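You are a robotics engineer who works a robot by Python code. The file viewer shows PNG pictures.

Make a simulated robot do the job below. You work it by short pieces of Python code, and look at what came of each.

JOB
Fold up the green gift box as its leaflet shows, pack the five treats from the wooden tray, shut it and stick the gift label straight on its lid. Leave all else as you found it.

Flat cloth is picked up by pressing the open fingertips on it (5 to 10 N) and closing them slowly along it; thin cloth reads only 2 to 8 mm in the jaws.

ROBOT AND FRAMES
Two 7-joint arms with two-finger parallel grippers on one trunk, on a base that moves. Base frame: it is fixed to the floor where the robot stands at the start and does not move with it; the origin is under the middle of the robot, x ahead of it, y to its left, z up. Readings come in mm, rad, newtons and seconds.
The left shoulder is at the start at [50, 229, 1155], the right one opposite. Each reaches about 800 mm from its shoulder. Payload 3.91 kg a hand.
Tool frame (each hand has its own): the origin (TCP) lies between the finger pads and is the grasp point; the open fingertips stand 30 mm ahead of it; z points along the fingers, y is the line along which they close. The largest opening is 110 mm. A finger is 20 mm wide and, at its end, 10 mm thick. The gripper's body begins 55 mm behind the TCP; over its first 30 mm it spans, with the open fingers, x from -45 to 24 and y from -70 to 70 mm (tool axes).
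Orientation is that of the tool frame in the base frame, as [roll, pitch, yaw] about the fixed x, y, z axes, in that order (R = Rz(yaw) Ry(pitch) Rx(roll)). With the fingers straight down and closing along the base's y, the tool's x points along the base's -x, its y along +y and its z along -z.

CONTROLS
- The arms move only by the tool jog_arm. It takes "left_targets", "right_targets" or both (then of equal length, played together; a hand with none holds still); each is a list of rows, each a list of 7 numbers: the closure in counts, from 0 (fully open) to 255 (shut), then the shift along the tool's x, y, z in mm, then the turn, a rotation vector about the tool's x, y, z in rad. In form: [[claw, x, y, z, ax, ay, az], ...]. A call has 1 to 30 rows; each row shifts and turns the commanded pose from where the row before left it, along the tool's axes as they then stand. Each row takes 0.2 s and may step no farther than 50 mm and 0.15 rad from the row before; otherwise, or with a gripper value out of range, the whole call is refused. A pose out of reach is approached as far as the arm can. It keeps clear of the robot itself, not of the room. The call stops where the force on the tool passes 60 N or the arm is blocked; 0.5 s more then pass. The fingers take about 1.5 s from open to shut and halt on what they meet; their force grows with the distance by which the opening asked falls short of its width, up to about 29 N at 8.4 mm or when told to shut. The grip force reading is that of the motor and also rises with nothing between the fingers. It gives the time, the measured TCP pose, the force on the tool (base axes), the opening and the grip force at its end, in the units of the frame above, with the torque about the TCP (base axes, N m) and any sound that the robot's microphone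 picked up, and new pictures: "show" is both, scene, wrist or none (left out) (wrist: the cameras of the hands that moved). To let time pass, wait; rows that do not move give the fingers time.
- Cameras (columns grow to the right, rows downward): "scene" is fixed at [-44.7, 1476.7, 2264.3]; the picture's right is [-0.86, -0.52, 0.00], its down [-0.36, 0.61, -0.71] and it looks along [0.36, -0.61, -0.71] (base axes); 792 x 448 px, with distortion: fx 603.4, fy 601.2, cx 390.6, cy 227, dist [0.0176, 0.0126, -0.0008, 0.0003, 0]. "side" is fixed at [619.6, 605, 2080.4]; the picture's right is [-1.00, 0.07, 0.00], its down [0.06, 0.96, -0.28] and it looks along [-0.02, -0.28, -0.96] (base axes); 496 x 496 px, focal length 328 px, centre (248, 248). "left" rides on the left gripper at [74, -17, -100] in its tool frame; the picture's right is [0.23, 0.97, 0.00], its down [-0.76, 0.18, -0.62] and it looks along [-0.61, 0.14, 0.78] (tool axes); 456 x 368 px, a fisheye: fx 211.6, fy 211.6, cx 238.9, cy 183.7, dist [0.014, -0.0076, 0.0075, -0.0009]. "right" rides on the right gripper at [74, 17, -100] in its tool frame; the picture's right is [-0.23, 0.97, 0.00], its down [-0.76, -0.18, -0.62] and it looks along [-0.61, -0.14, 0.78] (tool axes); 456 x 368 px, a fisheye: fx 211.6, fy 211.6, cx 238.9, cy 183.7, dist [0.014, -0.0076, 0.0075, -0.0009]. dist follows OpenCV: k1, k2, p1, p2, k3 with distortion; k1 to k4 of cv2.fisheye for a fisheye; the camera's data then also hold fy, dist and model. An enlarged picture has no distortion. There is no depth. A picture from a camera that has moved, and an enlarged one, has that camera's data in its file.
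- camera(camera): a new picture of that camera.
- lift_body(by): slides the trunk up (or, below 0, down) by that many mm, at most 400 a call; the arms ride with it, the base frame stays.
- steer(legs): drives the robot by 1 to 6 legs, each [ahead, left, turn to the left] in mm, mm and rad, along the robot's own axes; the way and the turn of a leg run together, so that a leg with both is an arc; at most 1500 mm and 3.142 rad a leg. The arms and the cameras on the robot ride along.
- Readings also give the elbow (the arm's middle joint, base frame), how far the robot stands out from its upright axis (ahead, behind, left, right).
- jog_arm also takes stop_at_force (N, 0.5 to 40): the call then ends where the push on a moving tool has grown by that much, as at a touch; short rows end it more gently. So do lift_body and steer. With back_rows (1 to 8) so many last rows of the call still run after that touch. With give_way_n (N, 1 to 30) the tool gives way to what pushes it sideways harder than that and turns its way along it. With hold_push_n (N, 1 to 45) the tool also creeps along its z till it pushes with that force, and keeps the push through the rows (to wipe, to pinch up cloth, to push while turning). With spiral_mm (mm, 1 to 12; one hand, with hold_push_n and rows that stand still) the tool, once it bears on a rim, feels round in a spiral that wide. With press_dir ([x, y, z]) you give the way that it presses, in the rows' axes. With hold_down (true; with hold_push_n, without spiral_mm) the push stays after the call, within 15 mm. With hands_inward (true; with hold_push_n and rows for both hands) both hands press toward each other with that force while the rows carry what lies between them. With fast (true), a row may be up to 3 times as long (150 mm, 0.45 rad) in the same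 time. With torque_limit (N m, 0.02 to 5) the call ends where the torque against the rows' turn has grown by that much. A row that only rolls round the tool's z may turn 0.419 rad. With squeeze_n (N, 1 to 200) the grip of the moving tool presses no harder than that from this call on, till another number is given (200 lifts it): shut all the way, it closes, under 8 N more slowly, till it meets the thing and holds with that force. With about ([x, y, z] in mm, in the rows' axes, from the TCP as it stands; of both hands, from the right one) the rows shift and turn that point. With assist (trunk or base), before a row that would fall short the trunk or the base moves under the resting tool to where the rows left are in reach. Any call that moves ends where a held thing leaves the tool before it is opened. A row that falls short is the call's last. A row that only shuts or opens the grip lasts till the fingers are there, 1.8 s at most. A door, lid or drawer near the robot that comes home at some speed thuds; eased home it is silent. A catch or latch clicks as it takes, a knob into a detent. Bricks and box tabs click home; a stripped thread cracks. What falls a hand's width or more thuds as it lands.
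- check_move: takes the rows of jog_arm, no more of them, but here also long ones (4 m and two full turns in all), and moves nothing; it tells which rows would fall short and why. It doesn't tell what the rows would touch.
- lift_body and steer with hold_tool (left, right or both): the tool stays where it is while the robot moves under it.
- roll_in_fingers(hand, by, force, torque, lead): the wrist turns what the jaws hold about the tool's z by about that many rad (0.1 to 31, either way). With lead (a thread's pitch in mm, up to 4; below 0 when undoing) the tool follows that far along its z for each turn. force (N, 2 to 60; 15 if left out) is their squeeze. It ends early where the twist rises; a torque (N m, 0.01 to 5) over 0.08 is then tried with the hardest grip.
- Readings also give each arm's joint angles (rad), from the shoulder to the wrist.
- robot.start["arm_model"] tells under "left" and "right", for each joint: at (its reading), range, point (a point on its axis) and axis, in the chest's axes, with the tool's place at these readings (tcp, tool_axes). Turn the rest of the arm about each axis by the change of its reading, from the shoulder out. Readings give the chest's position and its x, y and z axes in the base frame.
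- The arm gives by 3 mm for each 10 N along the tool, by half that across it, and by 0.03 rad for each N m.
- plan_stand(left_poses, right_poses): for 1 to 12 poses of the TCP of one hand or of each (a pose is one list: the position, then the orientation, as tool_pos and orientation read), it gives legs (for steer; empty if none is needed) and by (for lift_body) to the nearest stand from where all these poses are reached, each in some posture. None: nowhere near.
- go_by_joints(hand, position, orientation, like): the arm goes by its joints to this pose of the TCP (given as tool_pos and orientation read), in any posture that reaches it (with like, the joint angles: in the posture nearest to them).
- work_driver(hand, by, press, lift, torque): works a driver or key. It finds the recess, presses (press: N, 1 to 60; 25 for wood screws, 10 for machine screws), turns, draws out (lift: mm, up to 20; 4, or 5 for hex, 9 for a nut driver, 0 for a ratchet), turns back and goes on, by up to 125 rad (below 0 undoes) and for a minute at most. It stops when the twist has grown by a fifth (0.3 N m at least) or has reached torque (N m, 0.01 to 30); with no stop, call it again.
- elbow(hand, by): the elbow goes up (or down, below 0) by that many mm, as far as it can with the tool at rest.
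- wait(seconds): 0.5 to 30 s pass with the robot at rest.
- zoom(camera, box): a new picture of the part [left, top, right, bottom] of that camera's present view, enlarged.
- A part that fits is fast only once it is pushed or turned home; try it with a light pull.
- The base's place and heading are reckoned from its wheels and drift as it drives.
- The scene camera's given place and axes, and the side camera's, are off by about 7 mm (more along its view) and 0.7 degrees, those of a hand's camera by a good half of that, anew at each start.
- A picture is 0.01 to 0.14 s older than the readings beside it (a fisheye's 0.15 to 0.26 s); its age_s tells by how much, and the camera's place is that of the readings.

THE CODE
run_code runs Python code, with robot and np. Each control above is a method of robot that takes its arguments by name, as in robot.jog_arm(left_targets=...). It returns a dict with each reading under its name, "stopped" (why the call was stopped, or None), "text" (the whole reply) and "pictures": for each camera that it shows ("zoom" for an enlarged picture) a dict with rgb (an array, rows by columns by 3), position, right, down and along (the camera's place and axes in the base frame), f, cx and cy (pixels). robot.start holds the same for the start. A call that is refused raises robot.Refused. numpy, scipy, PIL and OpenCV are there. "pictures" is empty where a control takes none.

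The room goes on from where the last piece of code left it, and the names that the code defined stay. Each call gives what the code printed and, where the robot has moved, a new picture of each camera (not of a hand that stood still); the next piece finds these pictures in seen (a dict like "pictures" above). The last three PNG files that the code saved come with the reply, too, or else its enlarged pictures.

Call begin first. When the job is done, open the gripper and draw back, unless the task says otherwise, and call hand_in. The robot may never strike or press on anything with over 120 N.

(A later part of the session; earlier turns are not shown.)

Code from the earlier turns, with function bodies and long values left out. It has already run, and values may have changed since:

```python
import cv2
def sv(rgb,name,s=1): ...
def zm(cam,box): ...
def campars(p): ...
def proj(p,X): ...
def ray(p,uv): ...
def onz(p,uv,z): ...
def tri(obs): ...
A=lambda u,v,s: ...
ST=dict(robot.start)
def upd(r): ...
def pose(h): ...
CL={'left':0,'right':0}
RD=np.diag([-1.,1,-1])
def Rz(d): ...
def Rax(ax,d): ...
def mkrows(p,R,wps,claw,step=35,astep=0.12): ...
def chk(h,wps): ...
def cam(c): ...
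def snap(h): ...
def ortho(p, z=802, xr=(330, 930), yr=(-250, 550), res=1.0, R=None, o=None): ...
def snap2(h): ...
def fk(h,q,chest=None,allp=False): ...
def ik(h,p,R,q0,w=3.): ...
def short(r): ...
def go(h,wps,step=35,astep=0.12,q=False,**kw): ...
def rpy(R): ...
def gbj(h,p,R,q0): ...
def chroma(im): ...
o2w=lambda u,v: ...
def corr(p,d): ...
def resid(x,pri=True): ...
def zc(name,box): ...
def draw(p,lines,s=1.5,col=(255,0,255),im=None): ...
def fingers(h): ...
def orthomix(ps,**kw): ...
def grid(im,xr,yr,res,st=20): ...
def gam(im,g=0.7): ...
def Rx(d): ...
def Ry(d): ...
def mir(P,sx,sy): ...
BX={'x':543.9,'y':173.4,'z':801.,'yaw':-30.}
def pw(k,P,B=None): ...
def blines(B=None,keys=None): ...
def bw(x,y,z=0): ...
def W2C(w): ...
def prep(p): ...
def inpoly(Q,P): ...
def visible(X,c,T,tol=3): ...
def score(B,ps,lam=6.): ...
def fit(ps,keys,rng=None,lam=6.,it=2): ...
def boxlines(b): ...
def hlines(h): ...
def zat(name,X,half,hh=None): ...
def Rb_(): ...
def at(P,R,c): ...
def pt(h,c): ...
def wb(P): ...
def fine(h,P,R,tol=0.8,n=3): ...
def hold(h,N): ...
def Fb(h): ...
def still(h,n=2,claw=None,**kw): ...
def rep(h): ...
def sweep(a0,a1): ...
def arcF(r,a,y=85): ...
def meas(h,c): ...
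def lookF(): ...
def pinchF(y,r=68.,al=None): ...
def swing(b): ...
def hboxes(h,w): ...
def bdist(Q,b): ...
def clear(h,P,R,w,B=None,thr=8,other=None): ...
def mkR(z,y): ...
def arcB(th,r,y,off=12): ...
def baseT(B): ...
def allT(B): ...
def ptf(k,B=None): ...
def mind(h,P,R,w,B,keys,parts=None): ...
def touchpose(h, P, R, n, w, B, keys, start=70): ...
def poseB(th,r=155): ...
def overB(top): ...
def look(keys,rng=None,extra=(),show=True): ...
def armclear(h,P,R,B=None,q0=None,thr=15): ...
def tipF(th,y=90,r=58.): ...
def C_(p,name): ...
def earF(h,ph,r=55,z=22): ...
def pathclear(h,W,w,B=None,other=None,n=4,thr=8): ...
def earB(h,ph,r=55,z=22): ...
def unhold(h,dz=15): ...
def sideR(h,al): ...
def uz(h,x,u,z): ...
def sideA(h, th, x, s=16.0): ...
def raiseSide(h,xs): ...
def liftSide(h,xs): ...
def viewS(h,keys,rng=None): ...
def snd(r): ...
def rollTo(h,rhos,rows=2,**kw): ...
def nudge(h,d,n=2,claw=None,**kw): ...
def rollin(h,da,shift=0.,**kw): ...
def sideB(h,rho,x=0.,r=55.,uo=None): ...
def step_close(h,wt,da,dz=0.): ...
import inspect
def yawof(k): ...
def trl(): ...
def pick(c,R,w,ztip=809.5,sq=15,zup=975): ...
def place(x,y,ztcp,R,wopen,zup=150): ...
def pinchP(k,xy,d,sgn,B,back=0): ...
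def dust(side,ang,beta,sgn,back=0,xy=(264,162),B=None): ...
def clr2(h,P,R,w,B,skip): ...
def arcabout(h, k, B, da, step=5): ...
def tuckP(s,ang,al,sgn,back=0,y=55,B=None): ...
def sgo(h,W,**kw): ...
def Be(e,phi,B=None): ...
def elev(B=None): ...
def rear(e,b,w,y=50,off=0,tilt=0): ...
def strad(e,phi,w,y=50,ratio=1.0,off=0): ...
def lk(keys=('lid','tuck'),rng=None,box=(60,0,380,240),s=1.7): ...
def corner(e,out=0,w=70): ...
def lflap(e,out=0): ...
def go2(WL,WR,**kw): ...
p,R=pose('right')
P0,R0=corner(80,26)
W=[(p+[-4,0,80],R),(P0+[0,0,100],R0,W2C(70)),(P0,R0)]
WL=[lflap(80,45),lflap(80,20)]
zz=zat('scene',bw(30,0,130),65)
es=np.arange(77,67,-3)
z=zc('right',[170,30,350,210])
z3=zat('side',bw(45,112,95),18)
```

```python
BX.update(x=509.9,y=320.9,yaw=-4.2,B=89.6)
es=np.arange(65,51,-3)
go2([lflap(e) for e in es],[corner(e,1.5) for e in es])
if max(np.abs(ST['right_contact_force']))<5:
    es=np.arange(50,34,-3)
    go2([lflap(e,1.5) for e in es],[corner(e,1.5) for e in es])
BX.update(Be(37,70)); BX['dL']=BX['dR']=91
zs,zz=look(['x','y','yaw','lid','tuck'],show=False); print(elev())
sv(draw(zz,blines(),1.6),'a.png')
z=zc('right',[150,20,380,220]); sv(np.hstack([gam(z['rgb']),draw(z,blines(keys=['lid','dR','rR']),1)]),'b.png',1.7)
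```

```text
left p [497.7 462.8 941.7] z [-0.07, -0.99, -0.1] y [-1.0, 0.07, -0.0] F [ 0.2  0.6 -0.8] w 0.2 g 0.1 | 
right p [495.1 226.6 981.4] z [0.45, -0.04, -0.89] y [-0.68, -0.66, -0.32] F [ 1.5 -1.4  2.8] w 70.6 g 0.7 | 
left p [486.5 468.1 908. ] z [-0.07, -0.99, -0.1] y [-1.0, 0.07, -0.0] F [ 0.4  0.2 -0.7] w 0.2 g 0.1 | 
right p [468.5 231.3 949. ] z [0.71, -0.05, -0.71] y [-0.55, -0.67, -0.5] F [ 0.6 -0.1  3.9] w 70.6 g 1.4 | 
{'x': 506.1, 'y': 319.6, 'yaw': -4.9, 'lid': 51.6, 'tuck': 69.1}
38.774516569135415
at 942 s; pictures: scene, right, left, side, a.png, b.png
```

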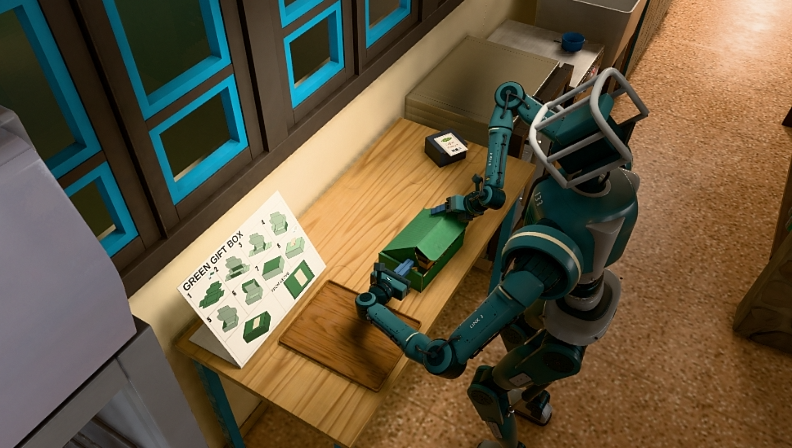

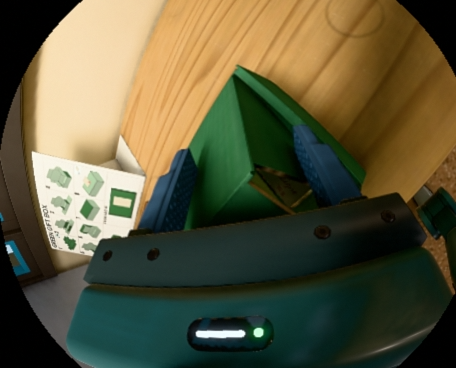

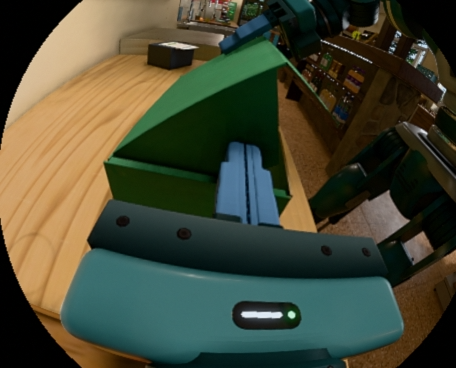

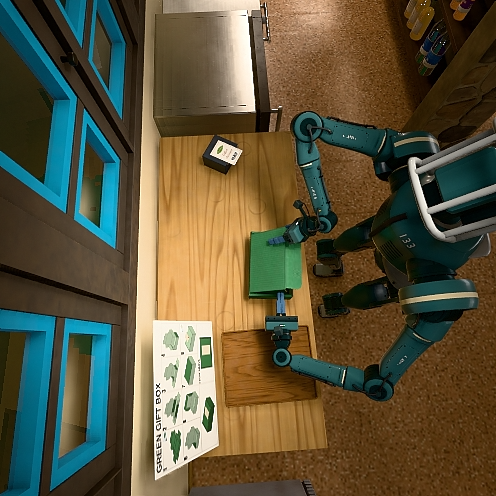

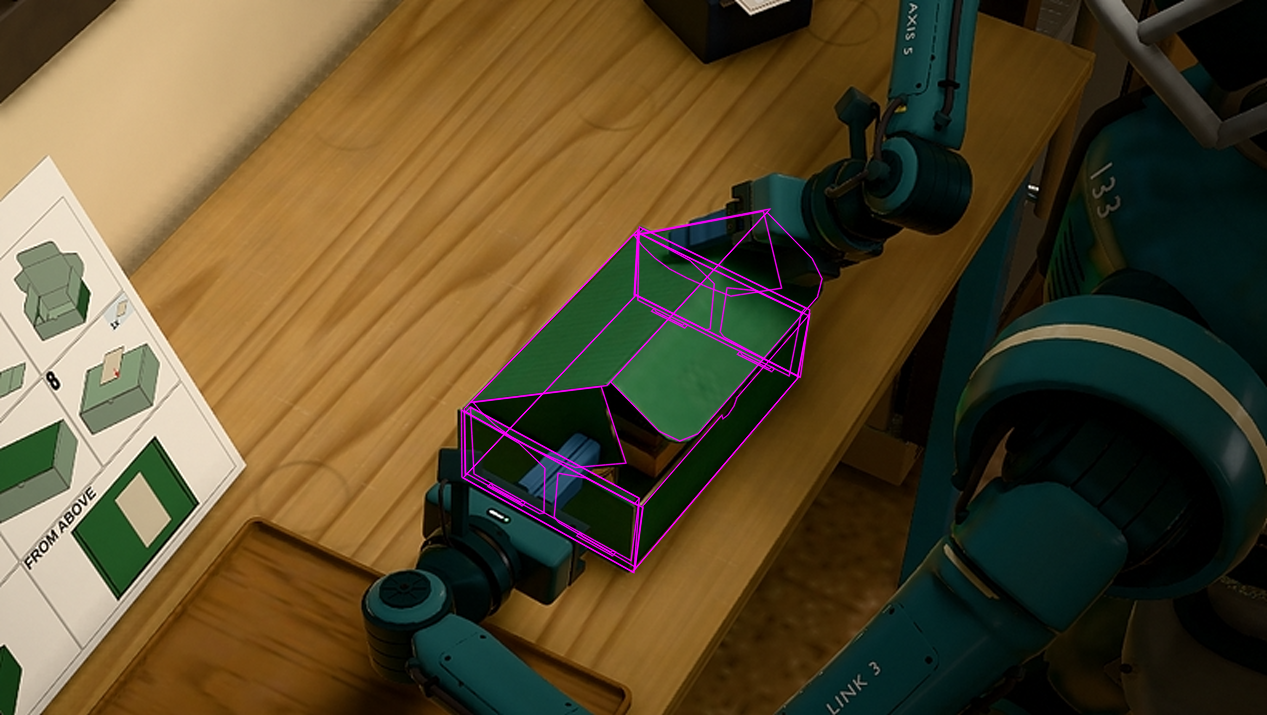

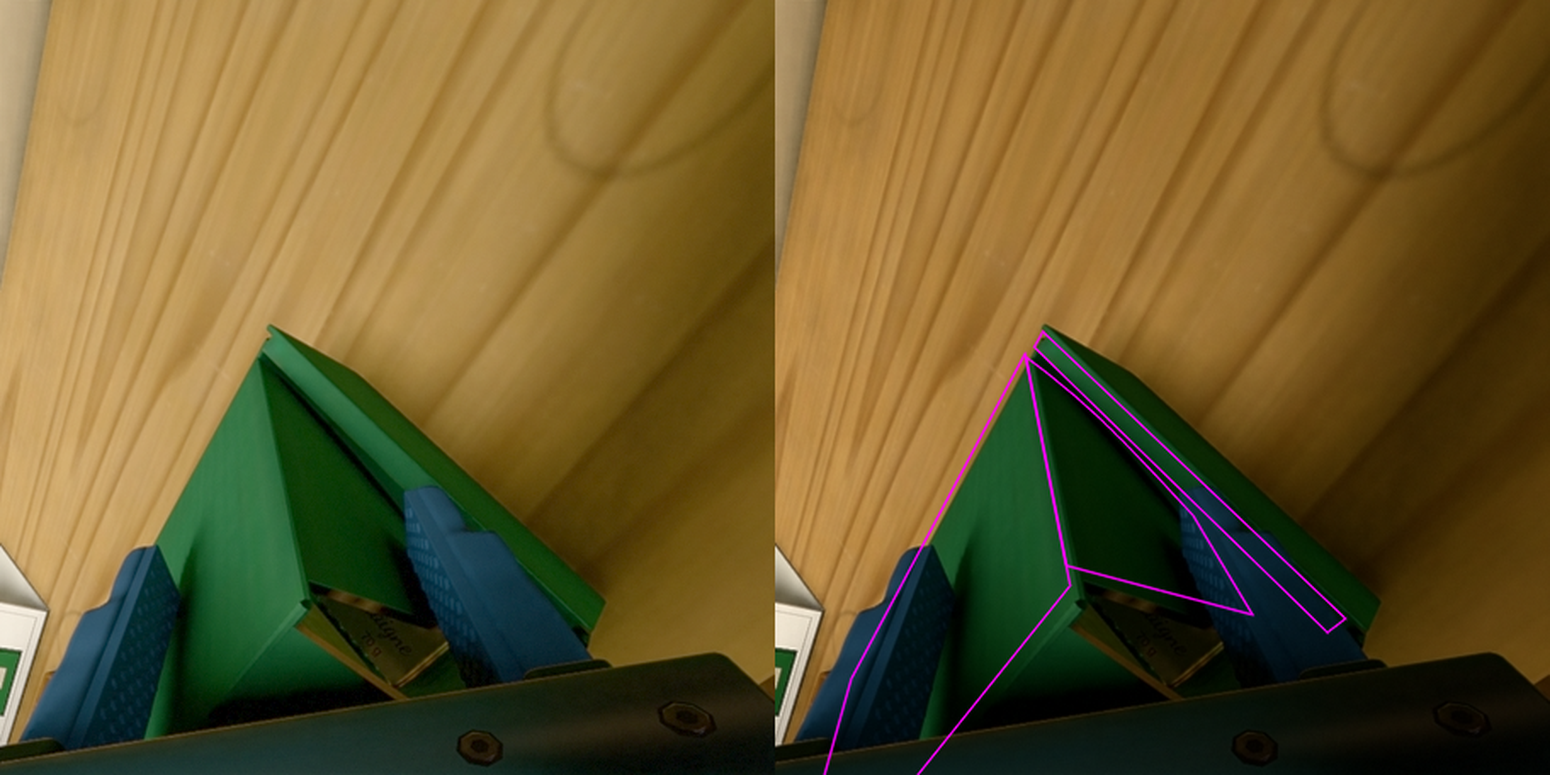

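```python
p,R=pose('left'); sgo('left',[(p+Rb_()@[0,22,3],R)],step=8)
Bk=dict(BX); BX.update(x=509.9,y=320.9,yaw=-4.2,B=89.6)
W=[corner(e,1.5) for e in (39,43,47,51,55,59)]+[corner(60,20)]
BX.update(Bk)
sgo('right',W)
p,R=pose('right'); sgo('right',[(p-R[:,2]*70+R[:,0]*10,R)])
BX.update(Be(52,70)); BX['dL']=BX['dR']=88
z,zs,zz=lk(('x','y','yaw','lid','tuck'),rng={'lid':(28,50,1)})
sv(draw(zz,blines(),1.6),'b.png'); sv(np.hstack([gam(zs['rgb']),draw(zs,blines(),1)]),'c.png',1.6)
```

```text
left p [487.8 490.7 910.2] z [-0.07, -0.99, -0.11] y [-1.0, 0.07, 0.0] F [ 0.5 -0.9  0.8] w 0.2 g 0.0 | 
right p [520.2 214.7 995.9] z [0.33, -0.03, -0.94] y [-0.71, -0.66, -0.23] F [-0.5  0.9 -0.1] w 69.7 g 0.0 | 
right p [ 504.1  209.  1062.8] z [0.34, -0.03, -0.94] y [-0.71, -0.66, -0.23] F [-0.4 -0.6 -0.7] w 69.7 g 0.0 | 
{'x': 507.6, 'y': 319.6, 'yaw': -4.6, 'lid': 27.8, 'tuck': 70.1}
elev 62.6
at 945 s; pictures: scene, right, left, side, a.png, b.png, c.png
```

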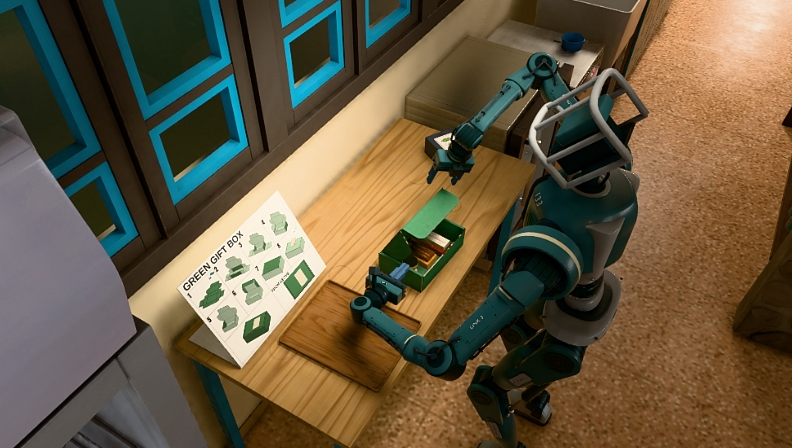

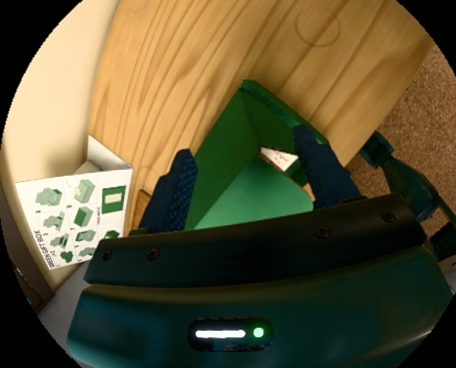

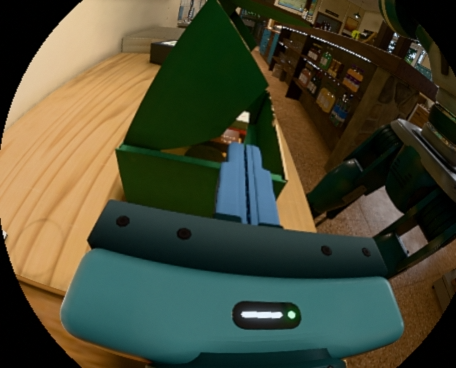

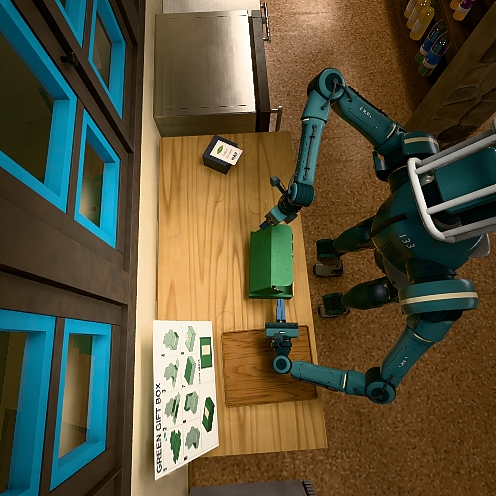

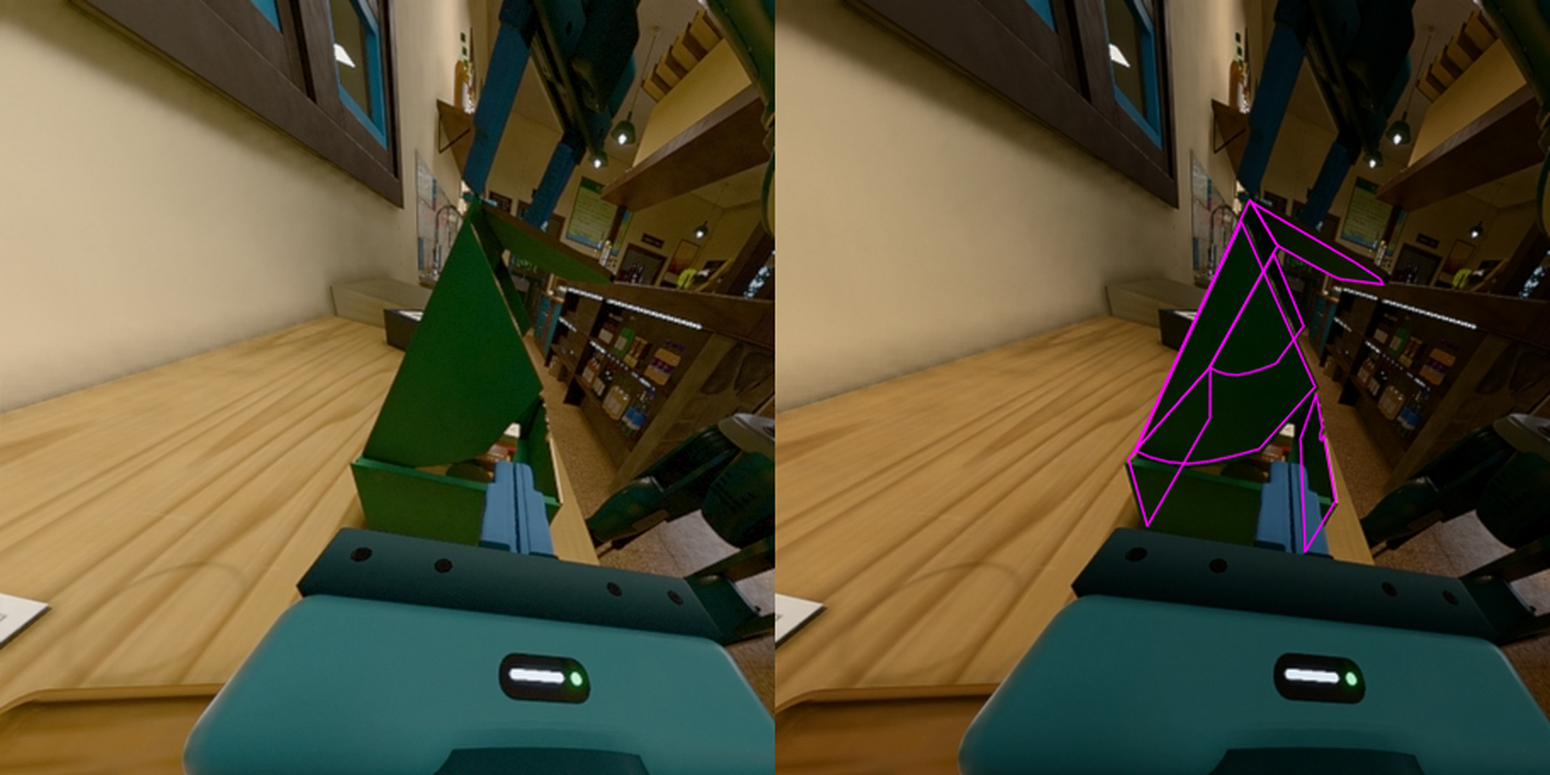

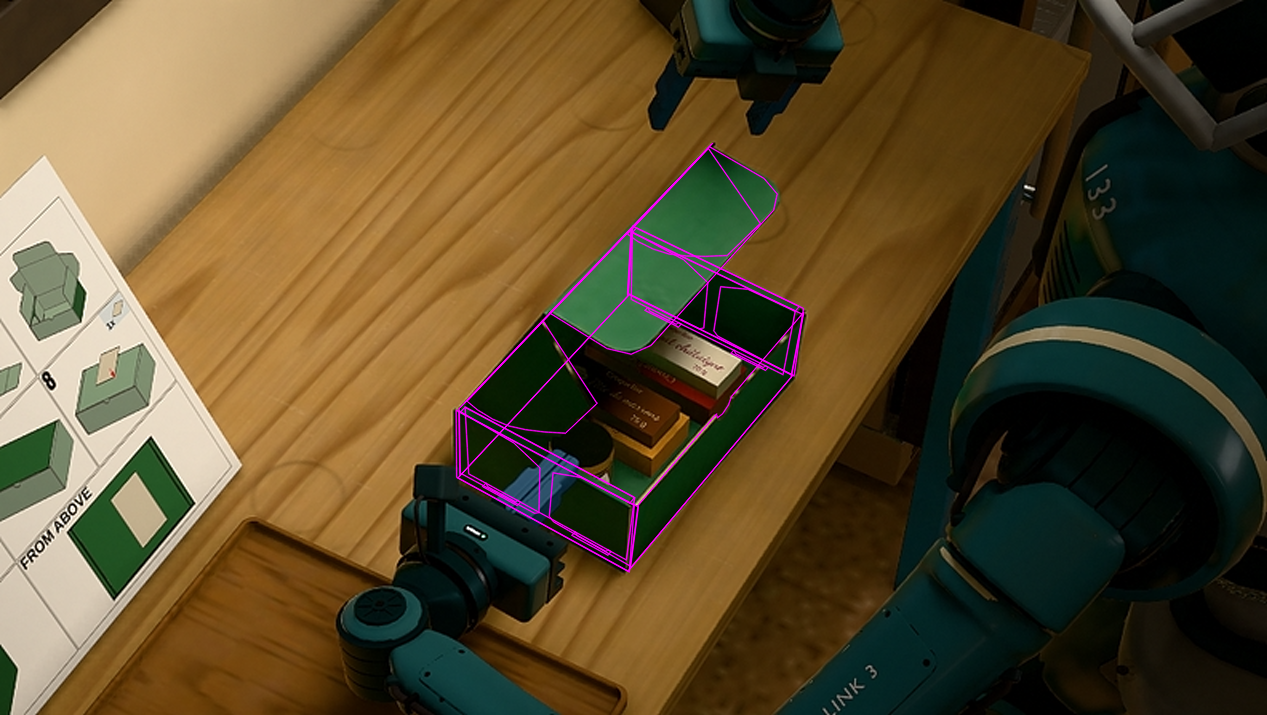

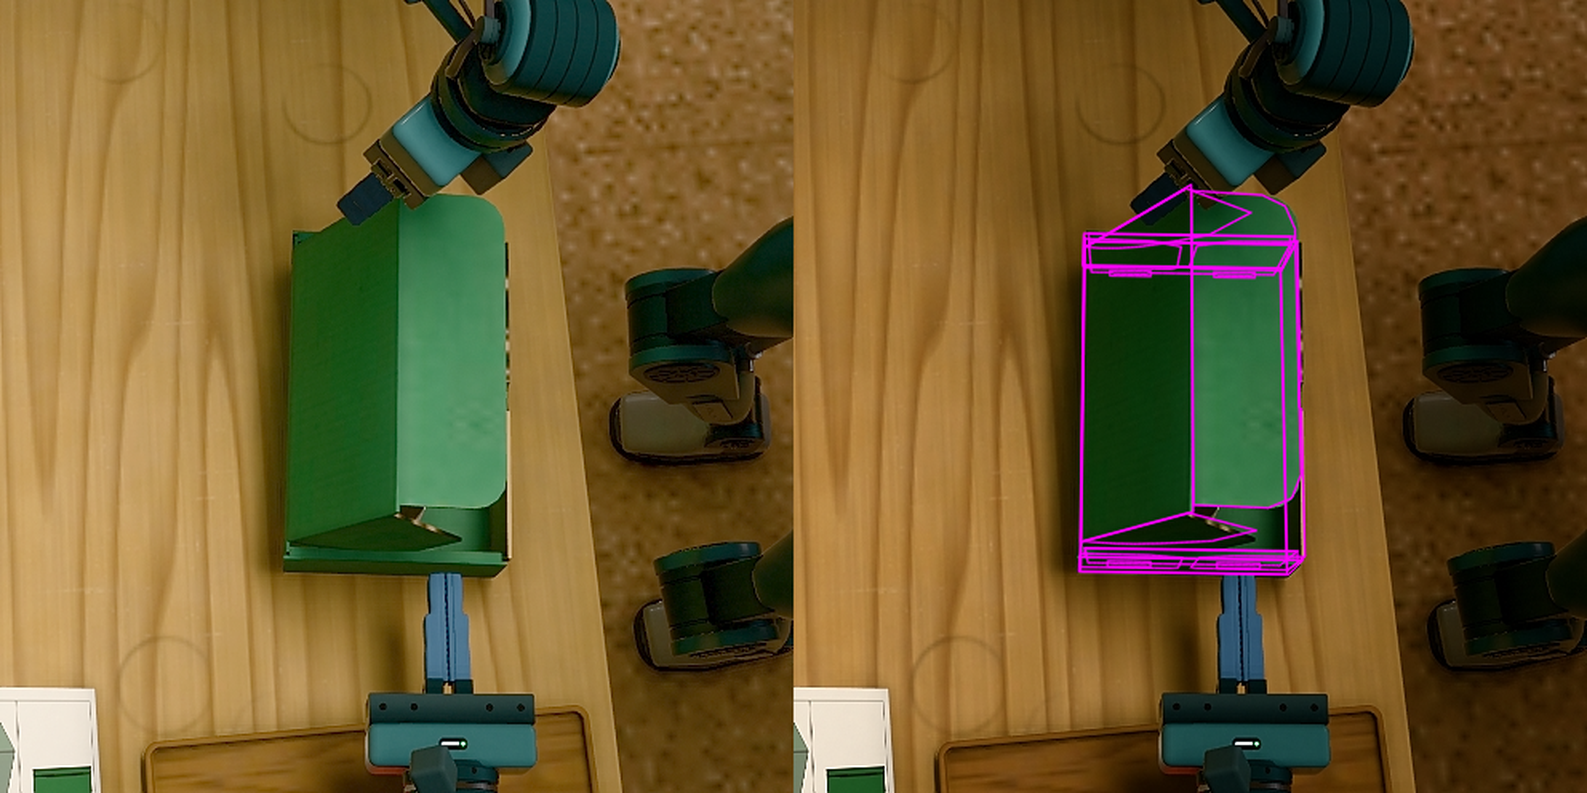

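```python
z1=zc('left',[105,110,215,190]); sv(gam(z1['rgb']),'a.png',2)
z2=zc('right',[225,65,325,165]); sv(gam(z2['rgb']),'b.png',2)
z3=zat('side',bw(35,112,95),18); z4=zat('scene',bw(45,112,85),14); fit([z3,z1],['dL'],{'dL':(78,90,1)}); fit([z2],['dR'],{'dR':(78,90,1)})
sv(np.hstack([gam(z3['rgb'])[:448],gam(z4['rgb'])[:448] if z4['rgb'].shape[0]>=448 else np.pad(gam(z4['rgb']),((0,448-z4['rgb'].shape[0]),(0,0),(0,0)))]),'c.png',1.3)
```

```text
{'dL': 82.0}
{'dR': 87.9}
at 945 s; pictures: a.png, b.png, c.png
```

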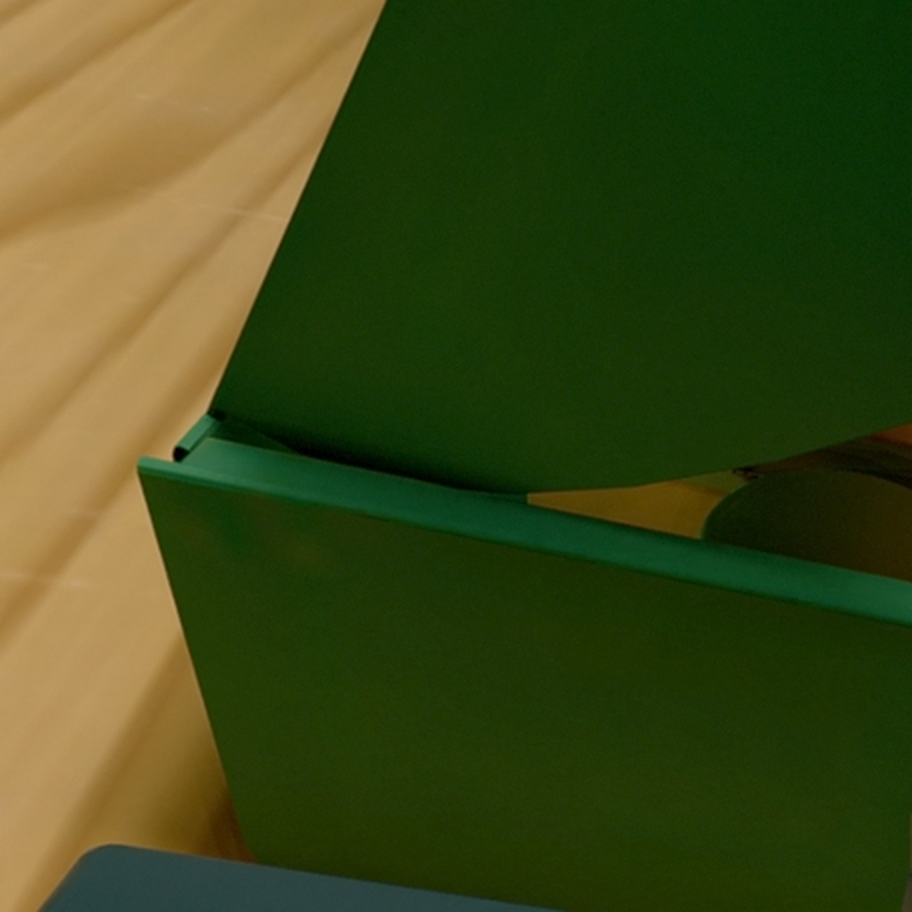

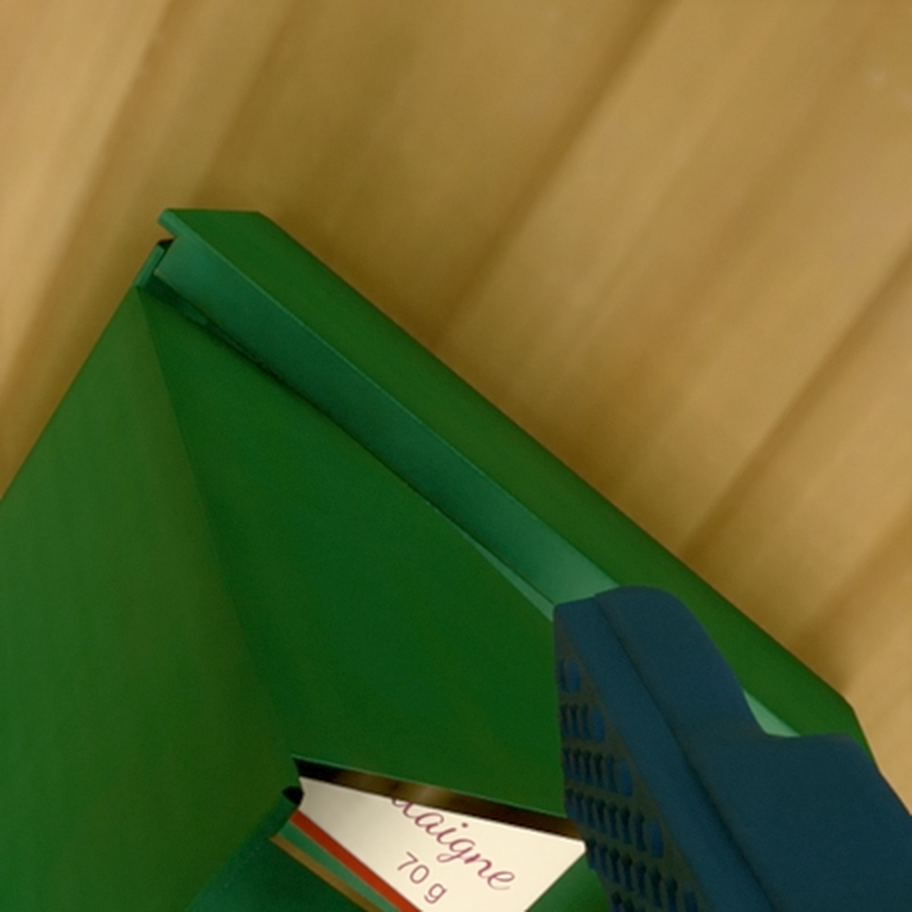

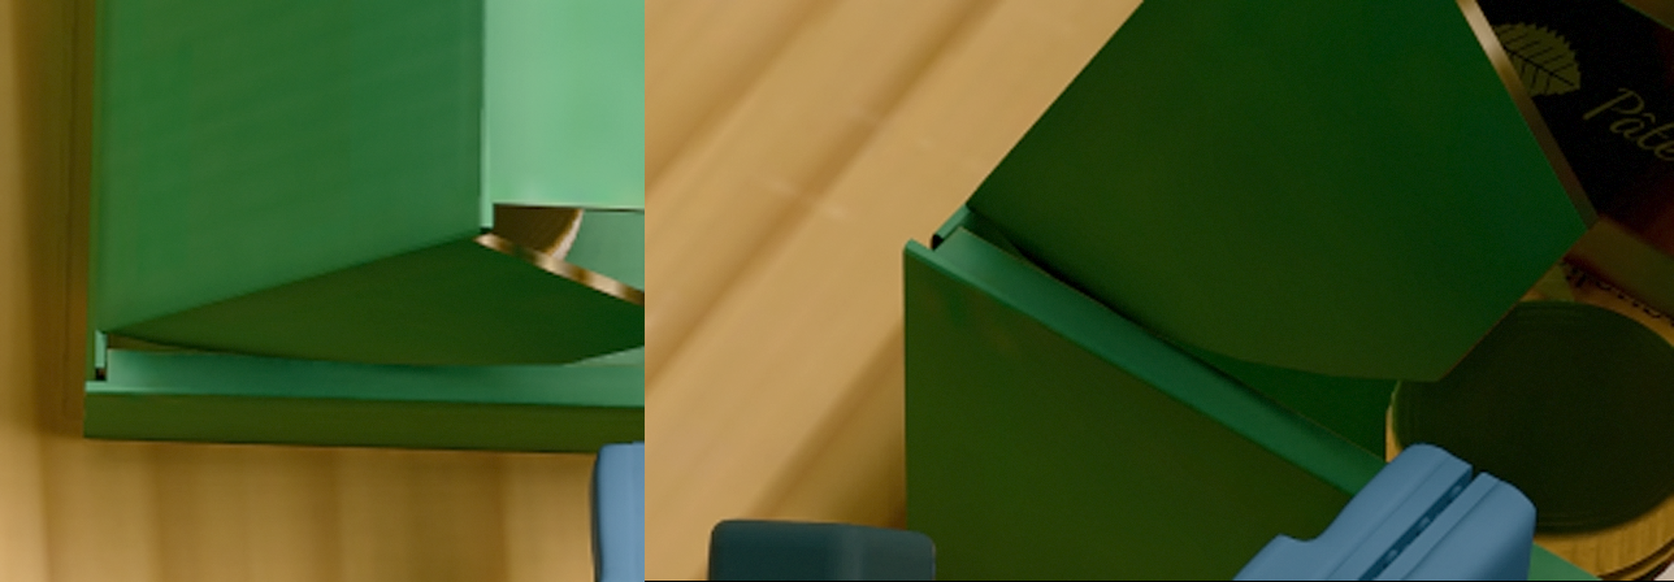

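```python
RH=Rb_()@mkR((0,-np.cos(np.radians(6)),-np.sin(np.radians(6))),(-1,0,0))
PH,_=at(bw(-64,120.5,82.5),RH,(-10,0,30))
sgo('left',[(PH+Rb_()@[0,15,12],RH),(PH+[0,0,9],RH)],q=True); fine('left',PH+[0,0,9],RH)
p,R=pose('left'); go('left',[(p+[0,0,-18],R)],step=3,stop_at_force=4); print(wb(pt('left',(-10,0,30))))
nudge('left',(0,0,-5.5)); print(wb(pt('left',(-10,0,30))))
WS=58
def rat(e): return float(np.interp(e,[34,45,62],[1.0,1.15,1.5]))
def sp(e,phi,off=0): return strad(e,phi,WS,50,rat(e),off)[:2]
e0=elev(); P,R=sp(e0,70)
W=[(pose('right')[0]+[0,0,45],pose('right')[1]),(P-R[:,2]*70+[0,0,10],R,W2C(WS)),(P-R[:,2]*10,R)]
pathclear('right',W,70)
chk('right',W+[sp(*x) for x in ((50,72),(42,80),(37,92),(34,101),(27,103),(20,101))])
sgo('right',W); fine('right',P-R[:,2]*8,R); print('L',Fb('left'))
z,zs,zz=lk(('lid','tuck'))
```

```text
left p [454.6 472.5 893.7] z [-0.08, -0.99, -0.1] y [-1.0, 0.08, 0.0] F [ 0.6 -0.1  1.4] w 0.2 g 0.0 | stopped in row 6 (left hand): touch
[-65.1  119.29  80.73]
nudge [-63.11 148.69  93.2 ] w 0.2 g 0.0 F [ 0.43 -0.37 10.2 ] []
[-63.03 119.71  80.55]
every row is in reach
right p [ 520.4  366.6 1042.3] z [-0.33, 0.03, -0.94] y [-0.94, 0.07, 0.33] F [ 1.  -0.6  0.4] w 58.2 g 0.1 | 
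L [ 0.25 -0.58  9.9 ]
{'lid': 27.8, 'tuck': 69.3}
elev 62.6
at 957 s; pictures: scene, right, left, side, a.png
```

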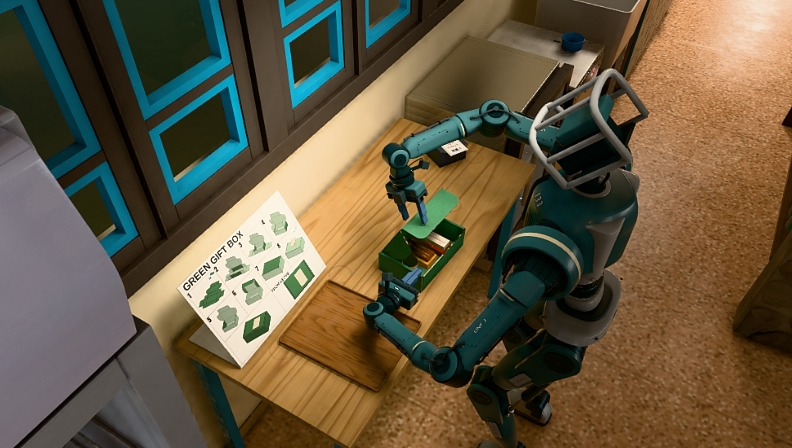

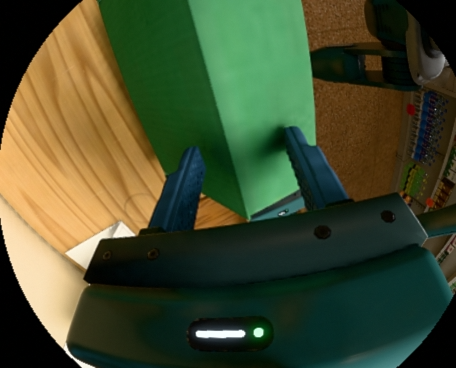

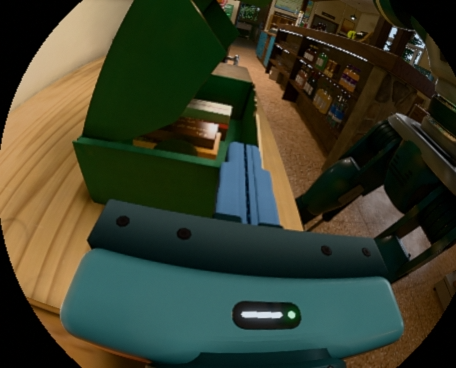

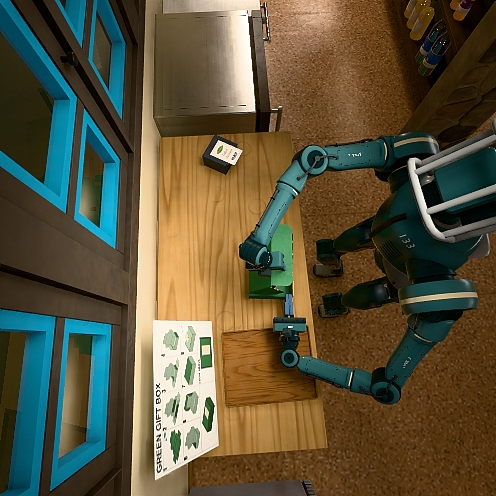

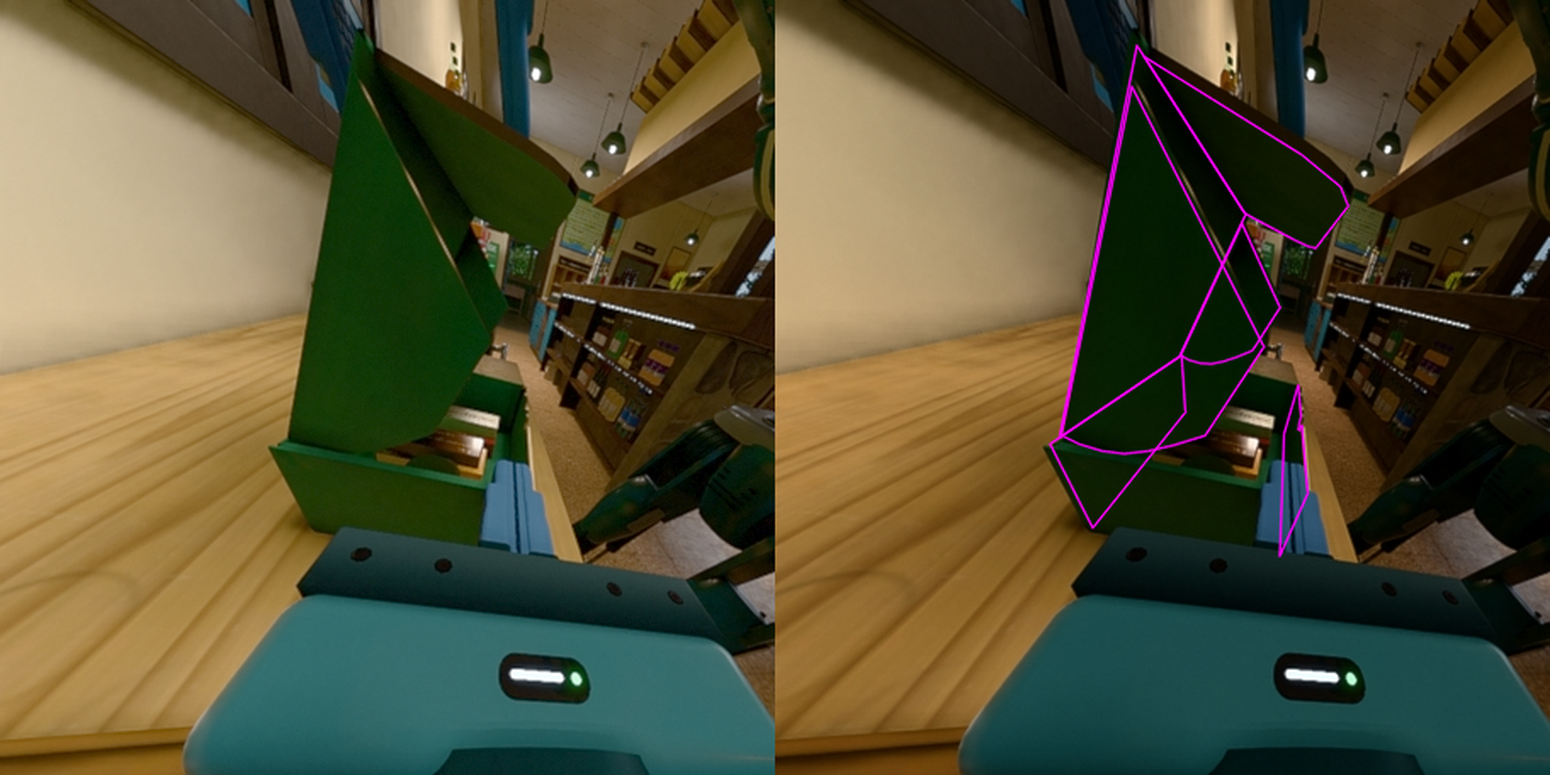

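```python
W=[sp(e0,70)]+[sp(e,70+(62-e)/7) for e in (60,57,54,51,48)]
r=sgo('right',W,stop_at_force=6); print('L',Fb('left'),'R',Fb('right'))
BX.update(Be(49,72)); BX['dL']=BX['dR']=87
z,zs,zz=lk(('x','lid','tuck'),rng={'lid':(28,46,1)})
```

```text
right p [ 513.1  370.3 1027.6] z [-0.3, 0.04, -0.95] y [-0.95, 0.07, 0.3] F [-0.3 -0.7  0.3] w 58.2 g 0.1 | stopped in row 3 (right hand): touch
L [ 0.51 -0.16  0.  ] R [-0.24 -0.72  0.3 ]
{'x': 506.8, 'lid': 30.9, 'tuck': 71.0}
elev 59.5
at 958 s; pictures: scene, right, side, a.png
```

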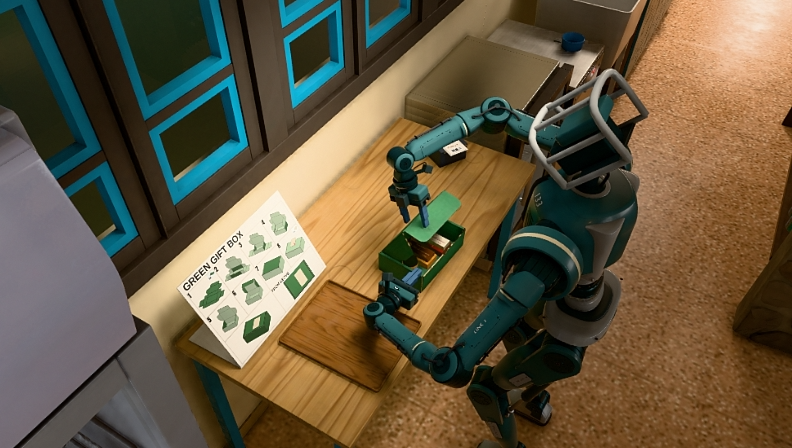

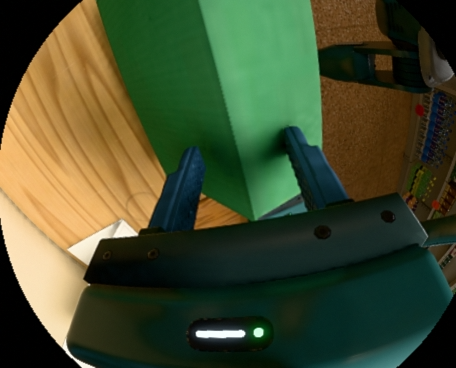

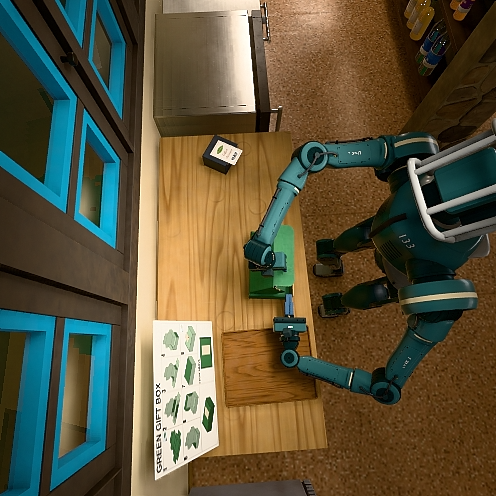

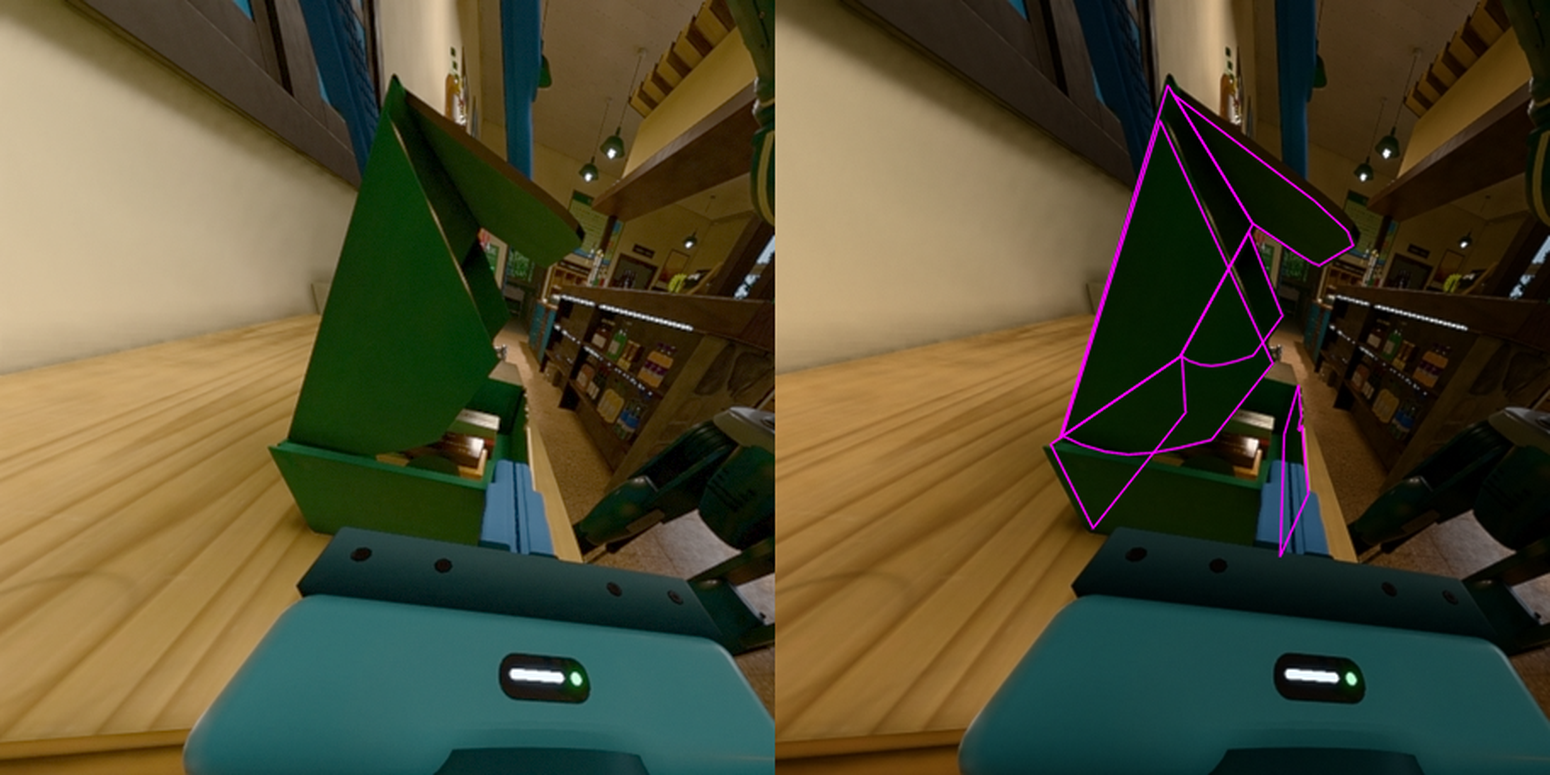

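```python
nudge('left',(0,0,-6))
for e in (57.5,55.5,53.5,51.5,49.5,47.5,45.5):
    phi=70+(62-e)/5
    sgo('right',[sp(e,phi)],step=3,q=True); F=Fb('right'); print(e,wb(pose('right')[0]).round(1),'R',F,'g',ST['right_grasp_force'],'L',Fb('left'))
    if np.linalg.norm(F)>7: break
BX.update(Be(e,phi)); BX['dL']=BX['dR']=87
z,zs,zz=lk(('x','lid','tuck'),rng={'lid':(30,50,1)})
```

```text
nudge [-62.53 148.84  92.7 ] w 0.2 g 0.2 F [-0.9   1.23 11.  ] []
57.5 [ -5.7  48.8 222.9] R [-0.16  0.69  0.1 ] g 0.1 L [-1.08  2.22 12.  ]
55.5 [-11.   48.6 220.2] R [ 0.03 -0.4   0.1 ] g 0.0 L [-1.7   2.47 11.2 ]
53.5 [-16.7  52.  217. ] R [-1.21  0.1   1.  ] g 0.2 L [-1.18  1.01 11.  ]
51.5 [-18.7  49.6 215.2] R [-0.69  1.15  1.1 ] g 0.7 L [-1.68  2.17 11.8 ]
49.5 [-22.7  49.7 208.3] R [ 0.41 -0.17  1.8 ] g 0.3 L [-1.66  1.97 11.6 ]
47.5 [-27.2  49.6 205.5] R [ 0.12 -0.19  0.5 ] g 0.2 L [-1.62  1.47 10.9 ]
45.5 [-32.1  50.7 200.9] R [-0.16 -0.51  1.6 ] g 1.3 L [-1.01  1.32 11.2 ]
{'x': 506.9, 'lid': 44.3, 'tuck': 72.1}
elev 46.1
at 965 s; pictures: scene, right, left, side, a.png
```

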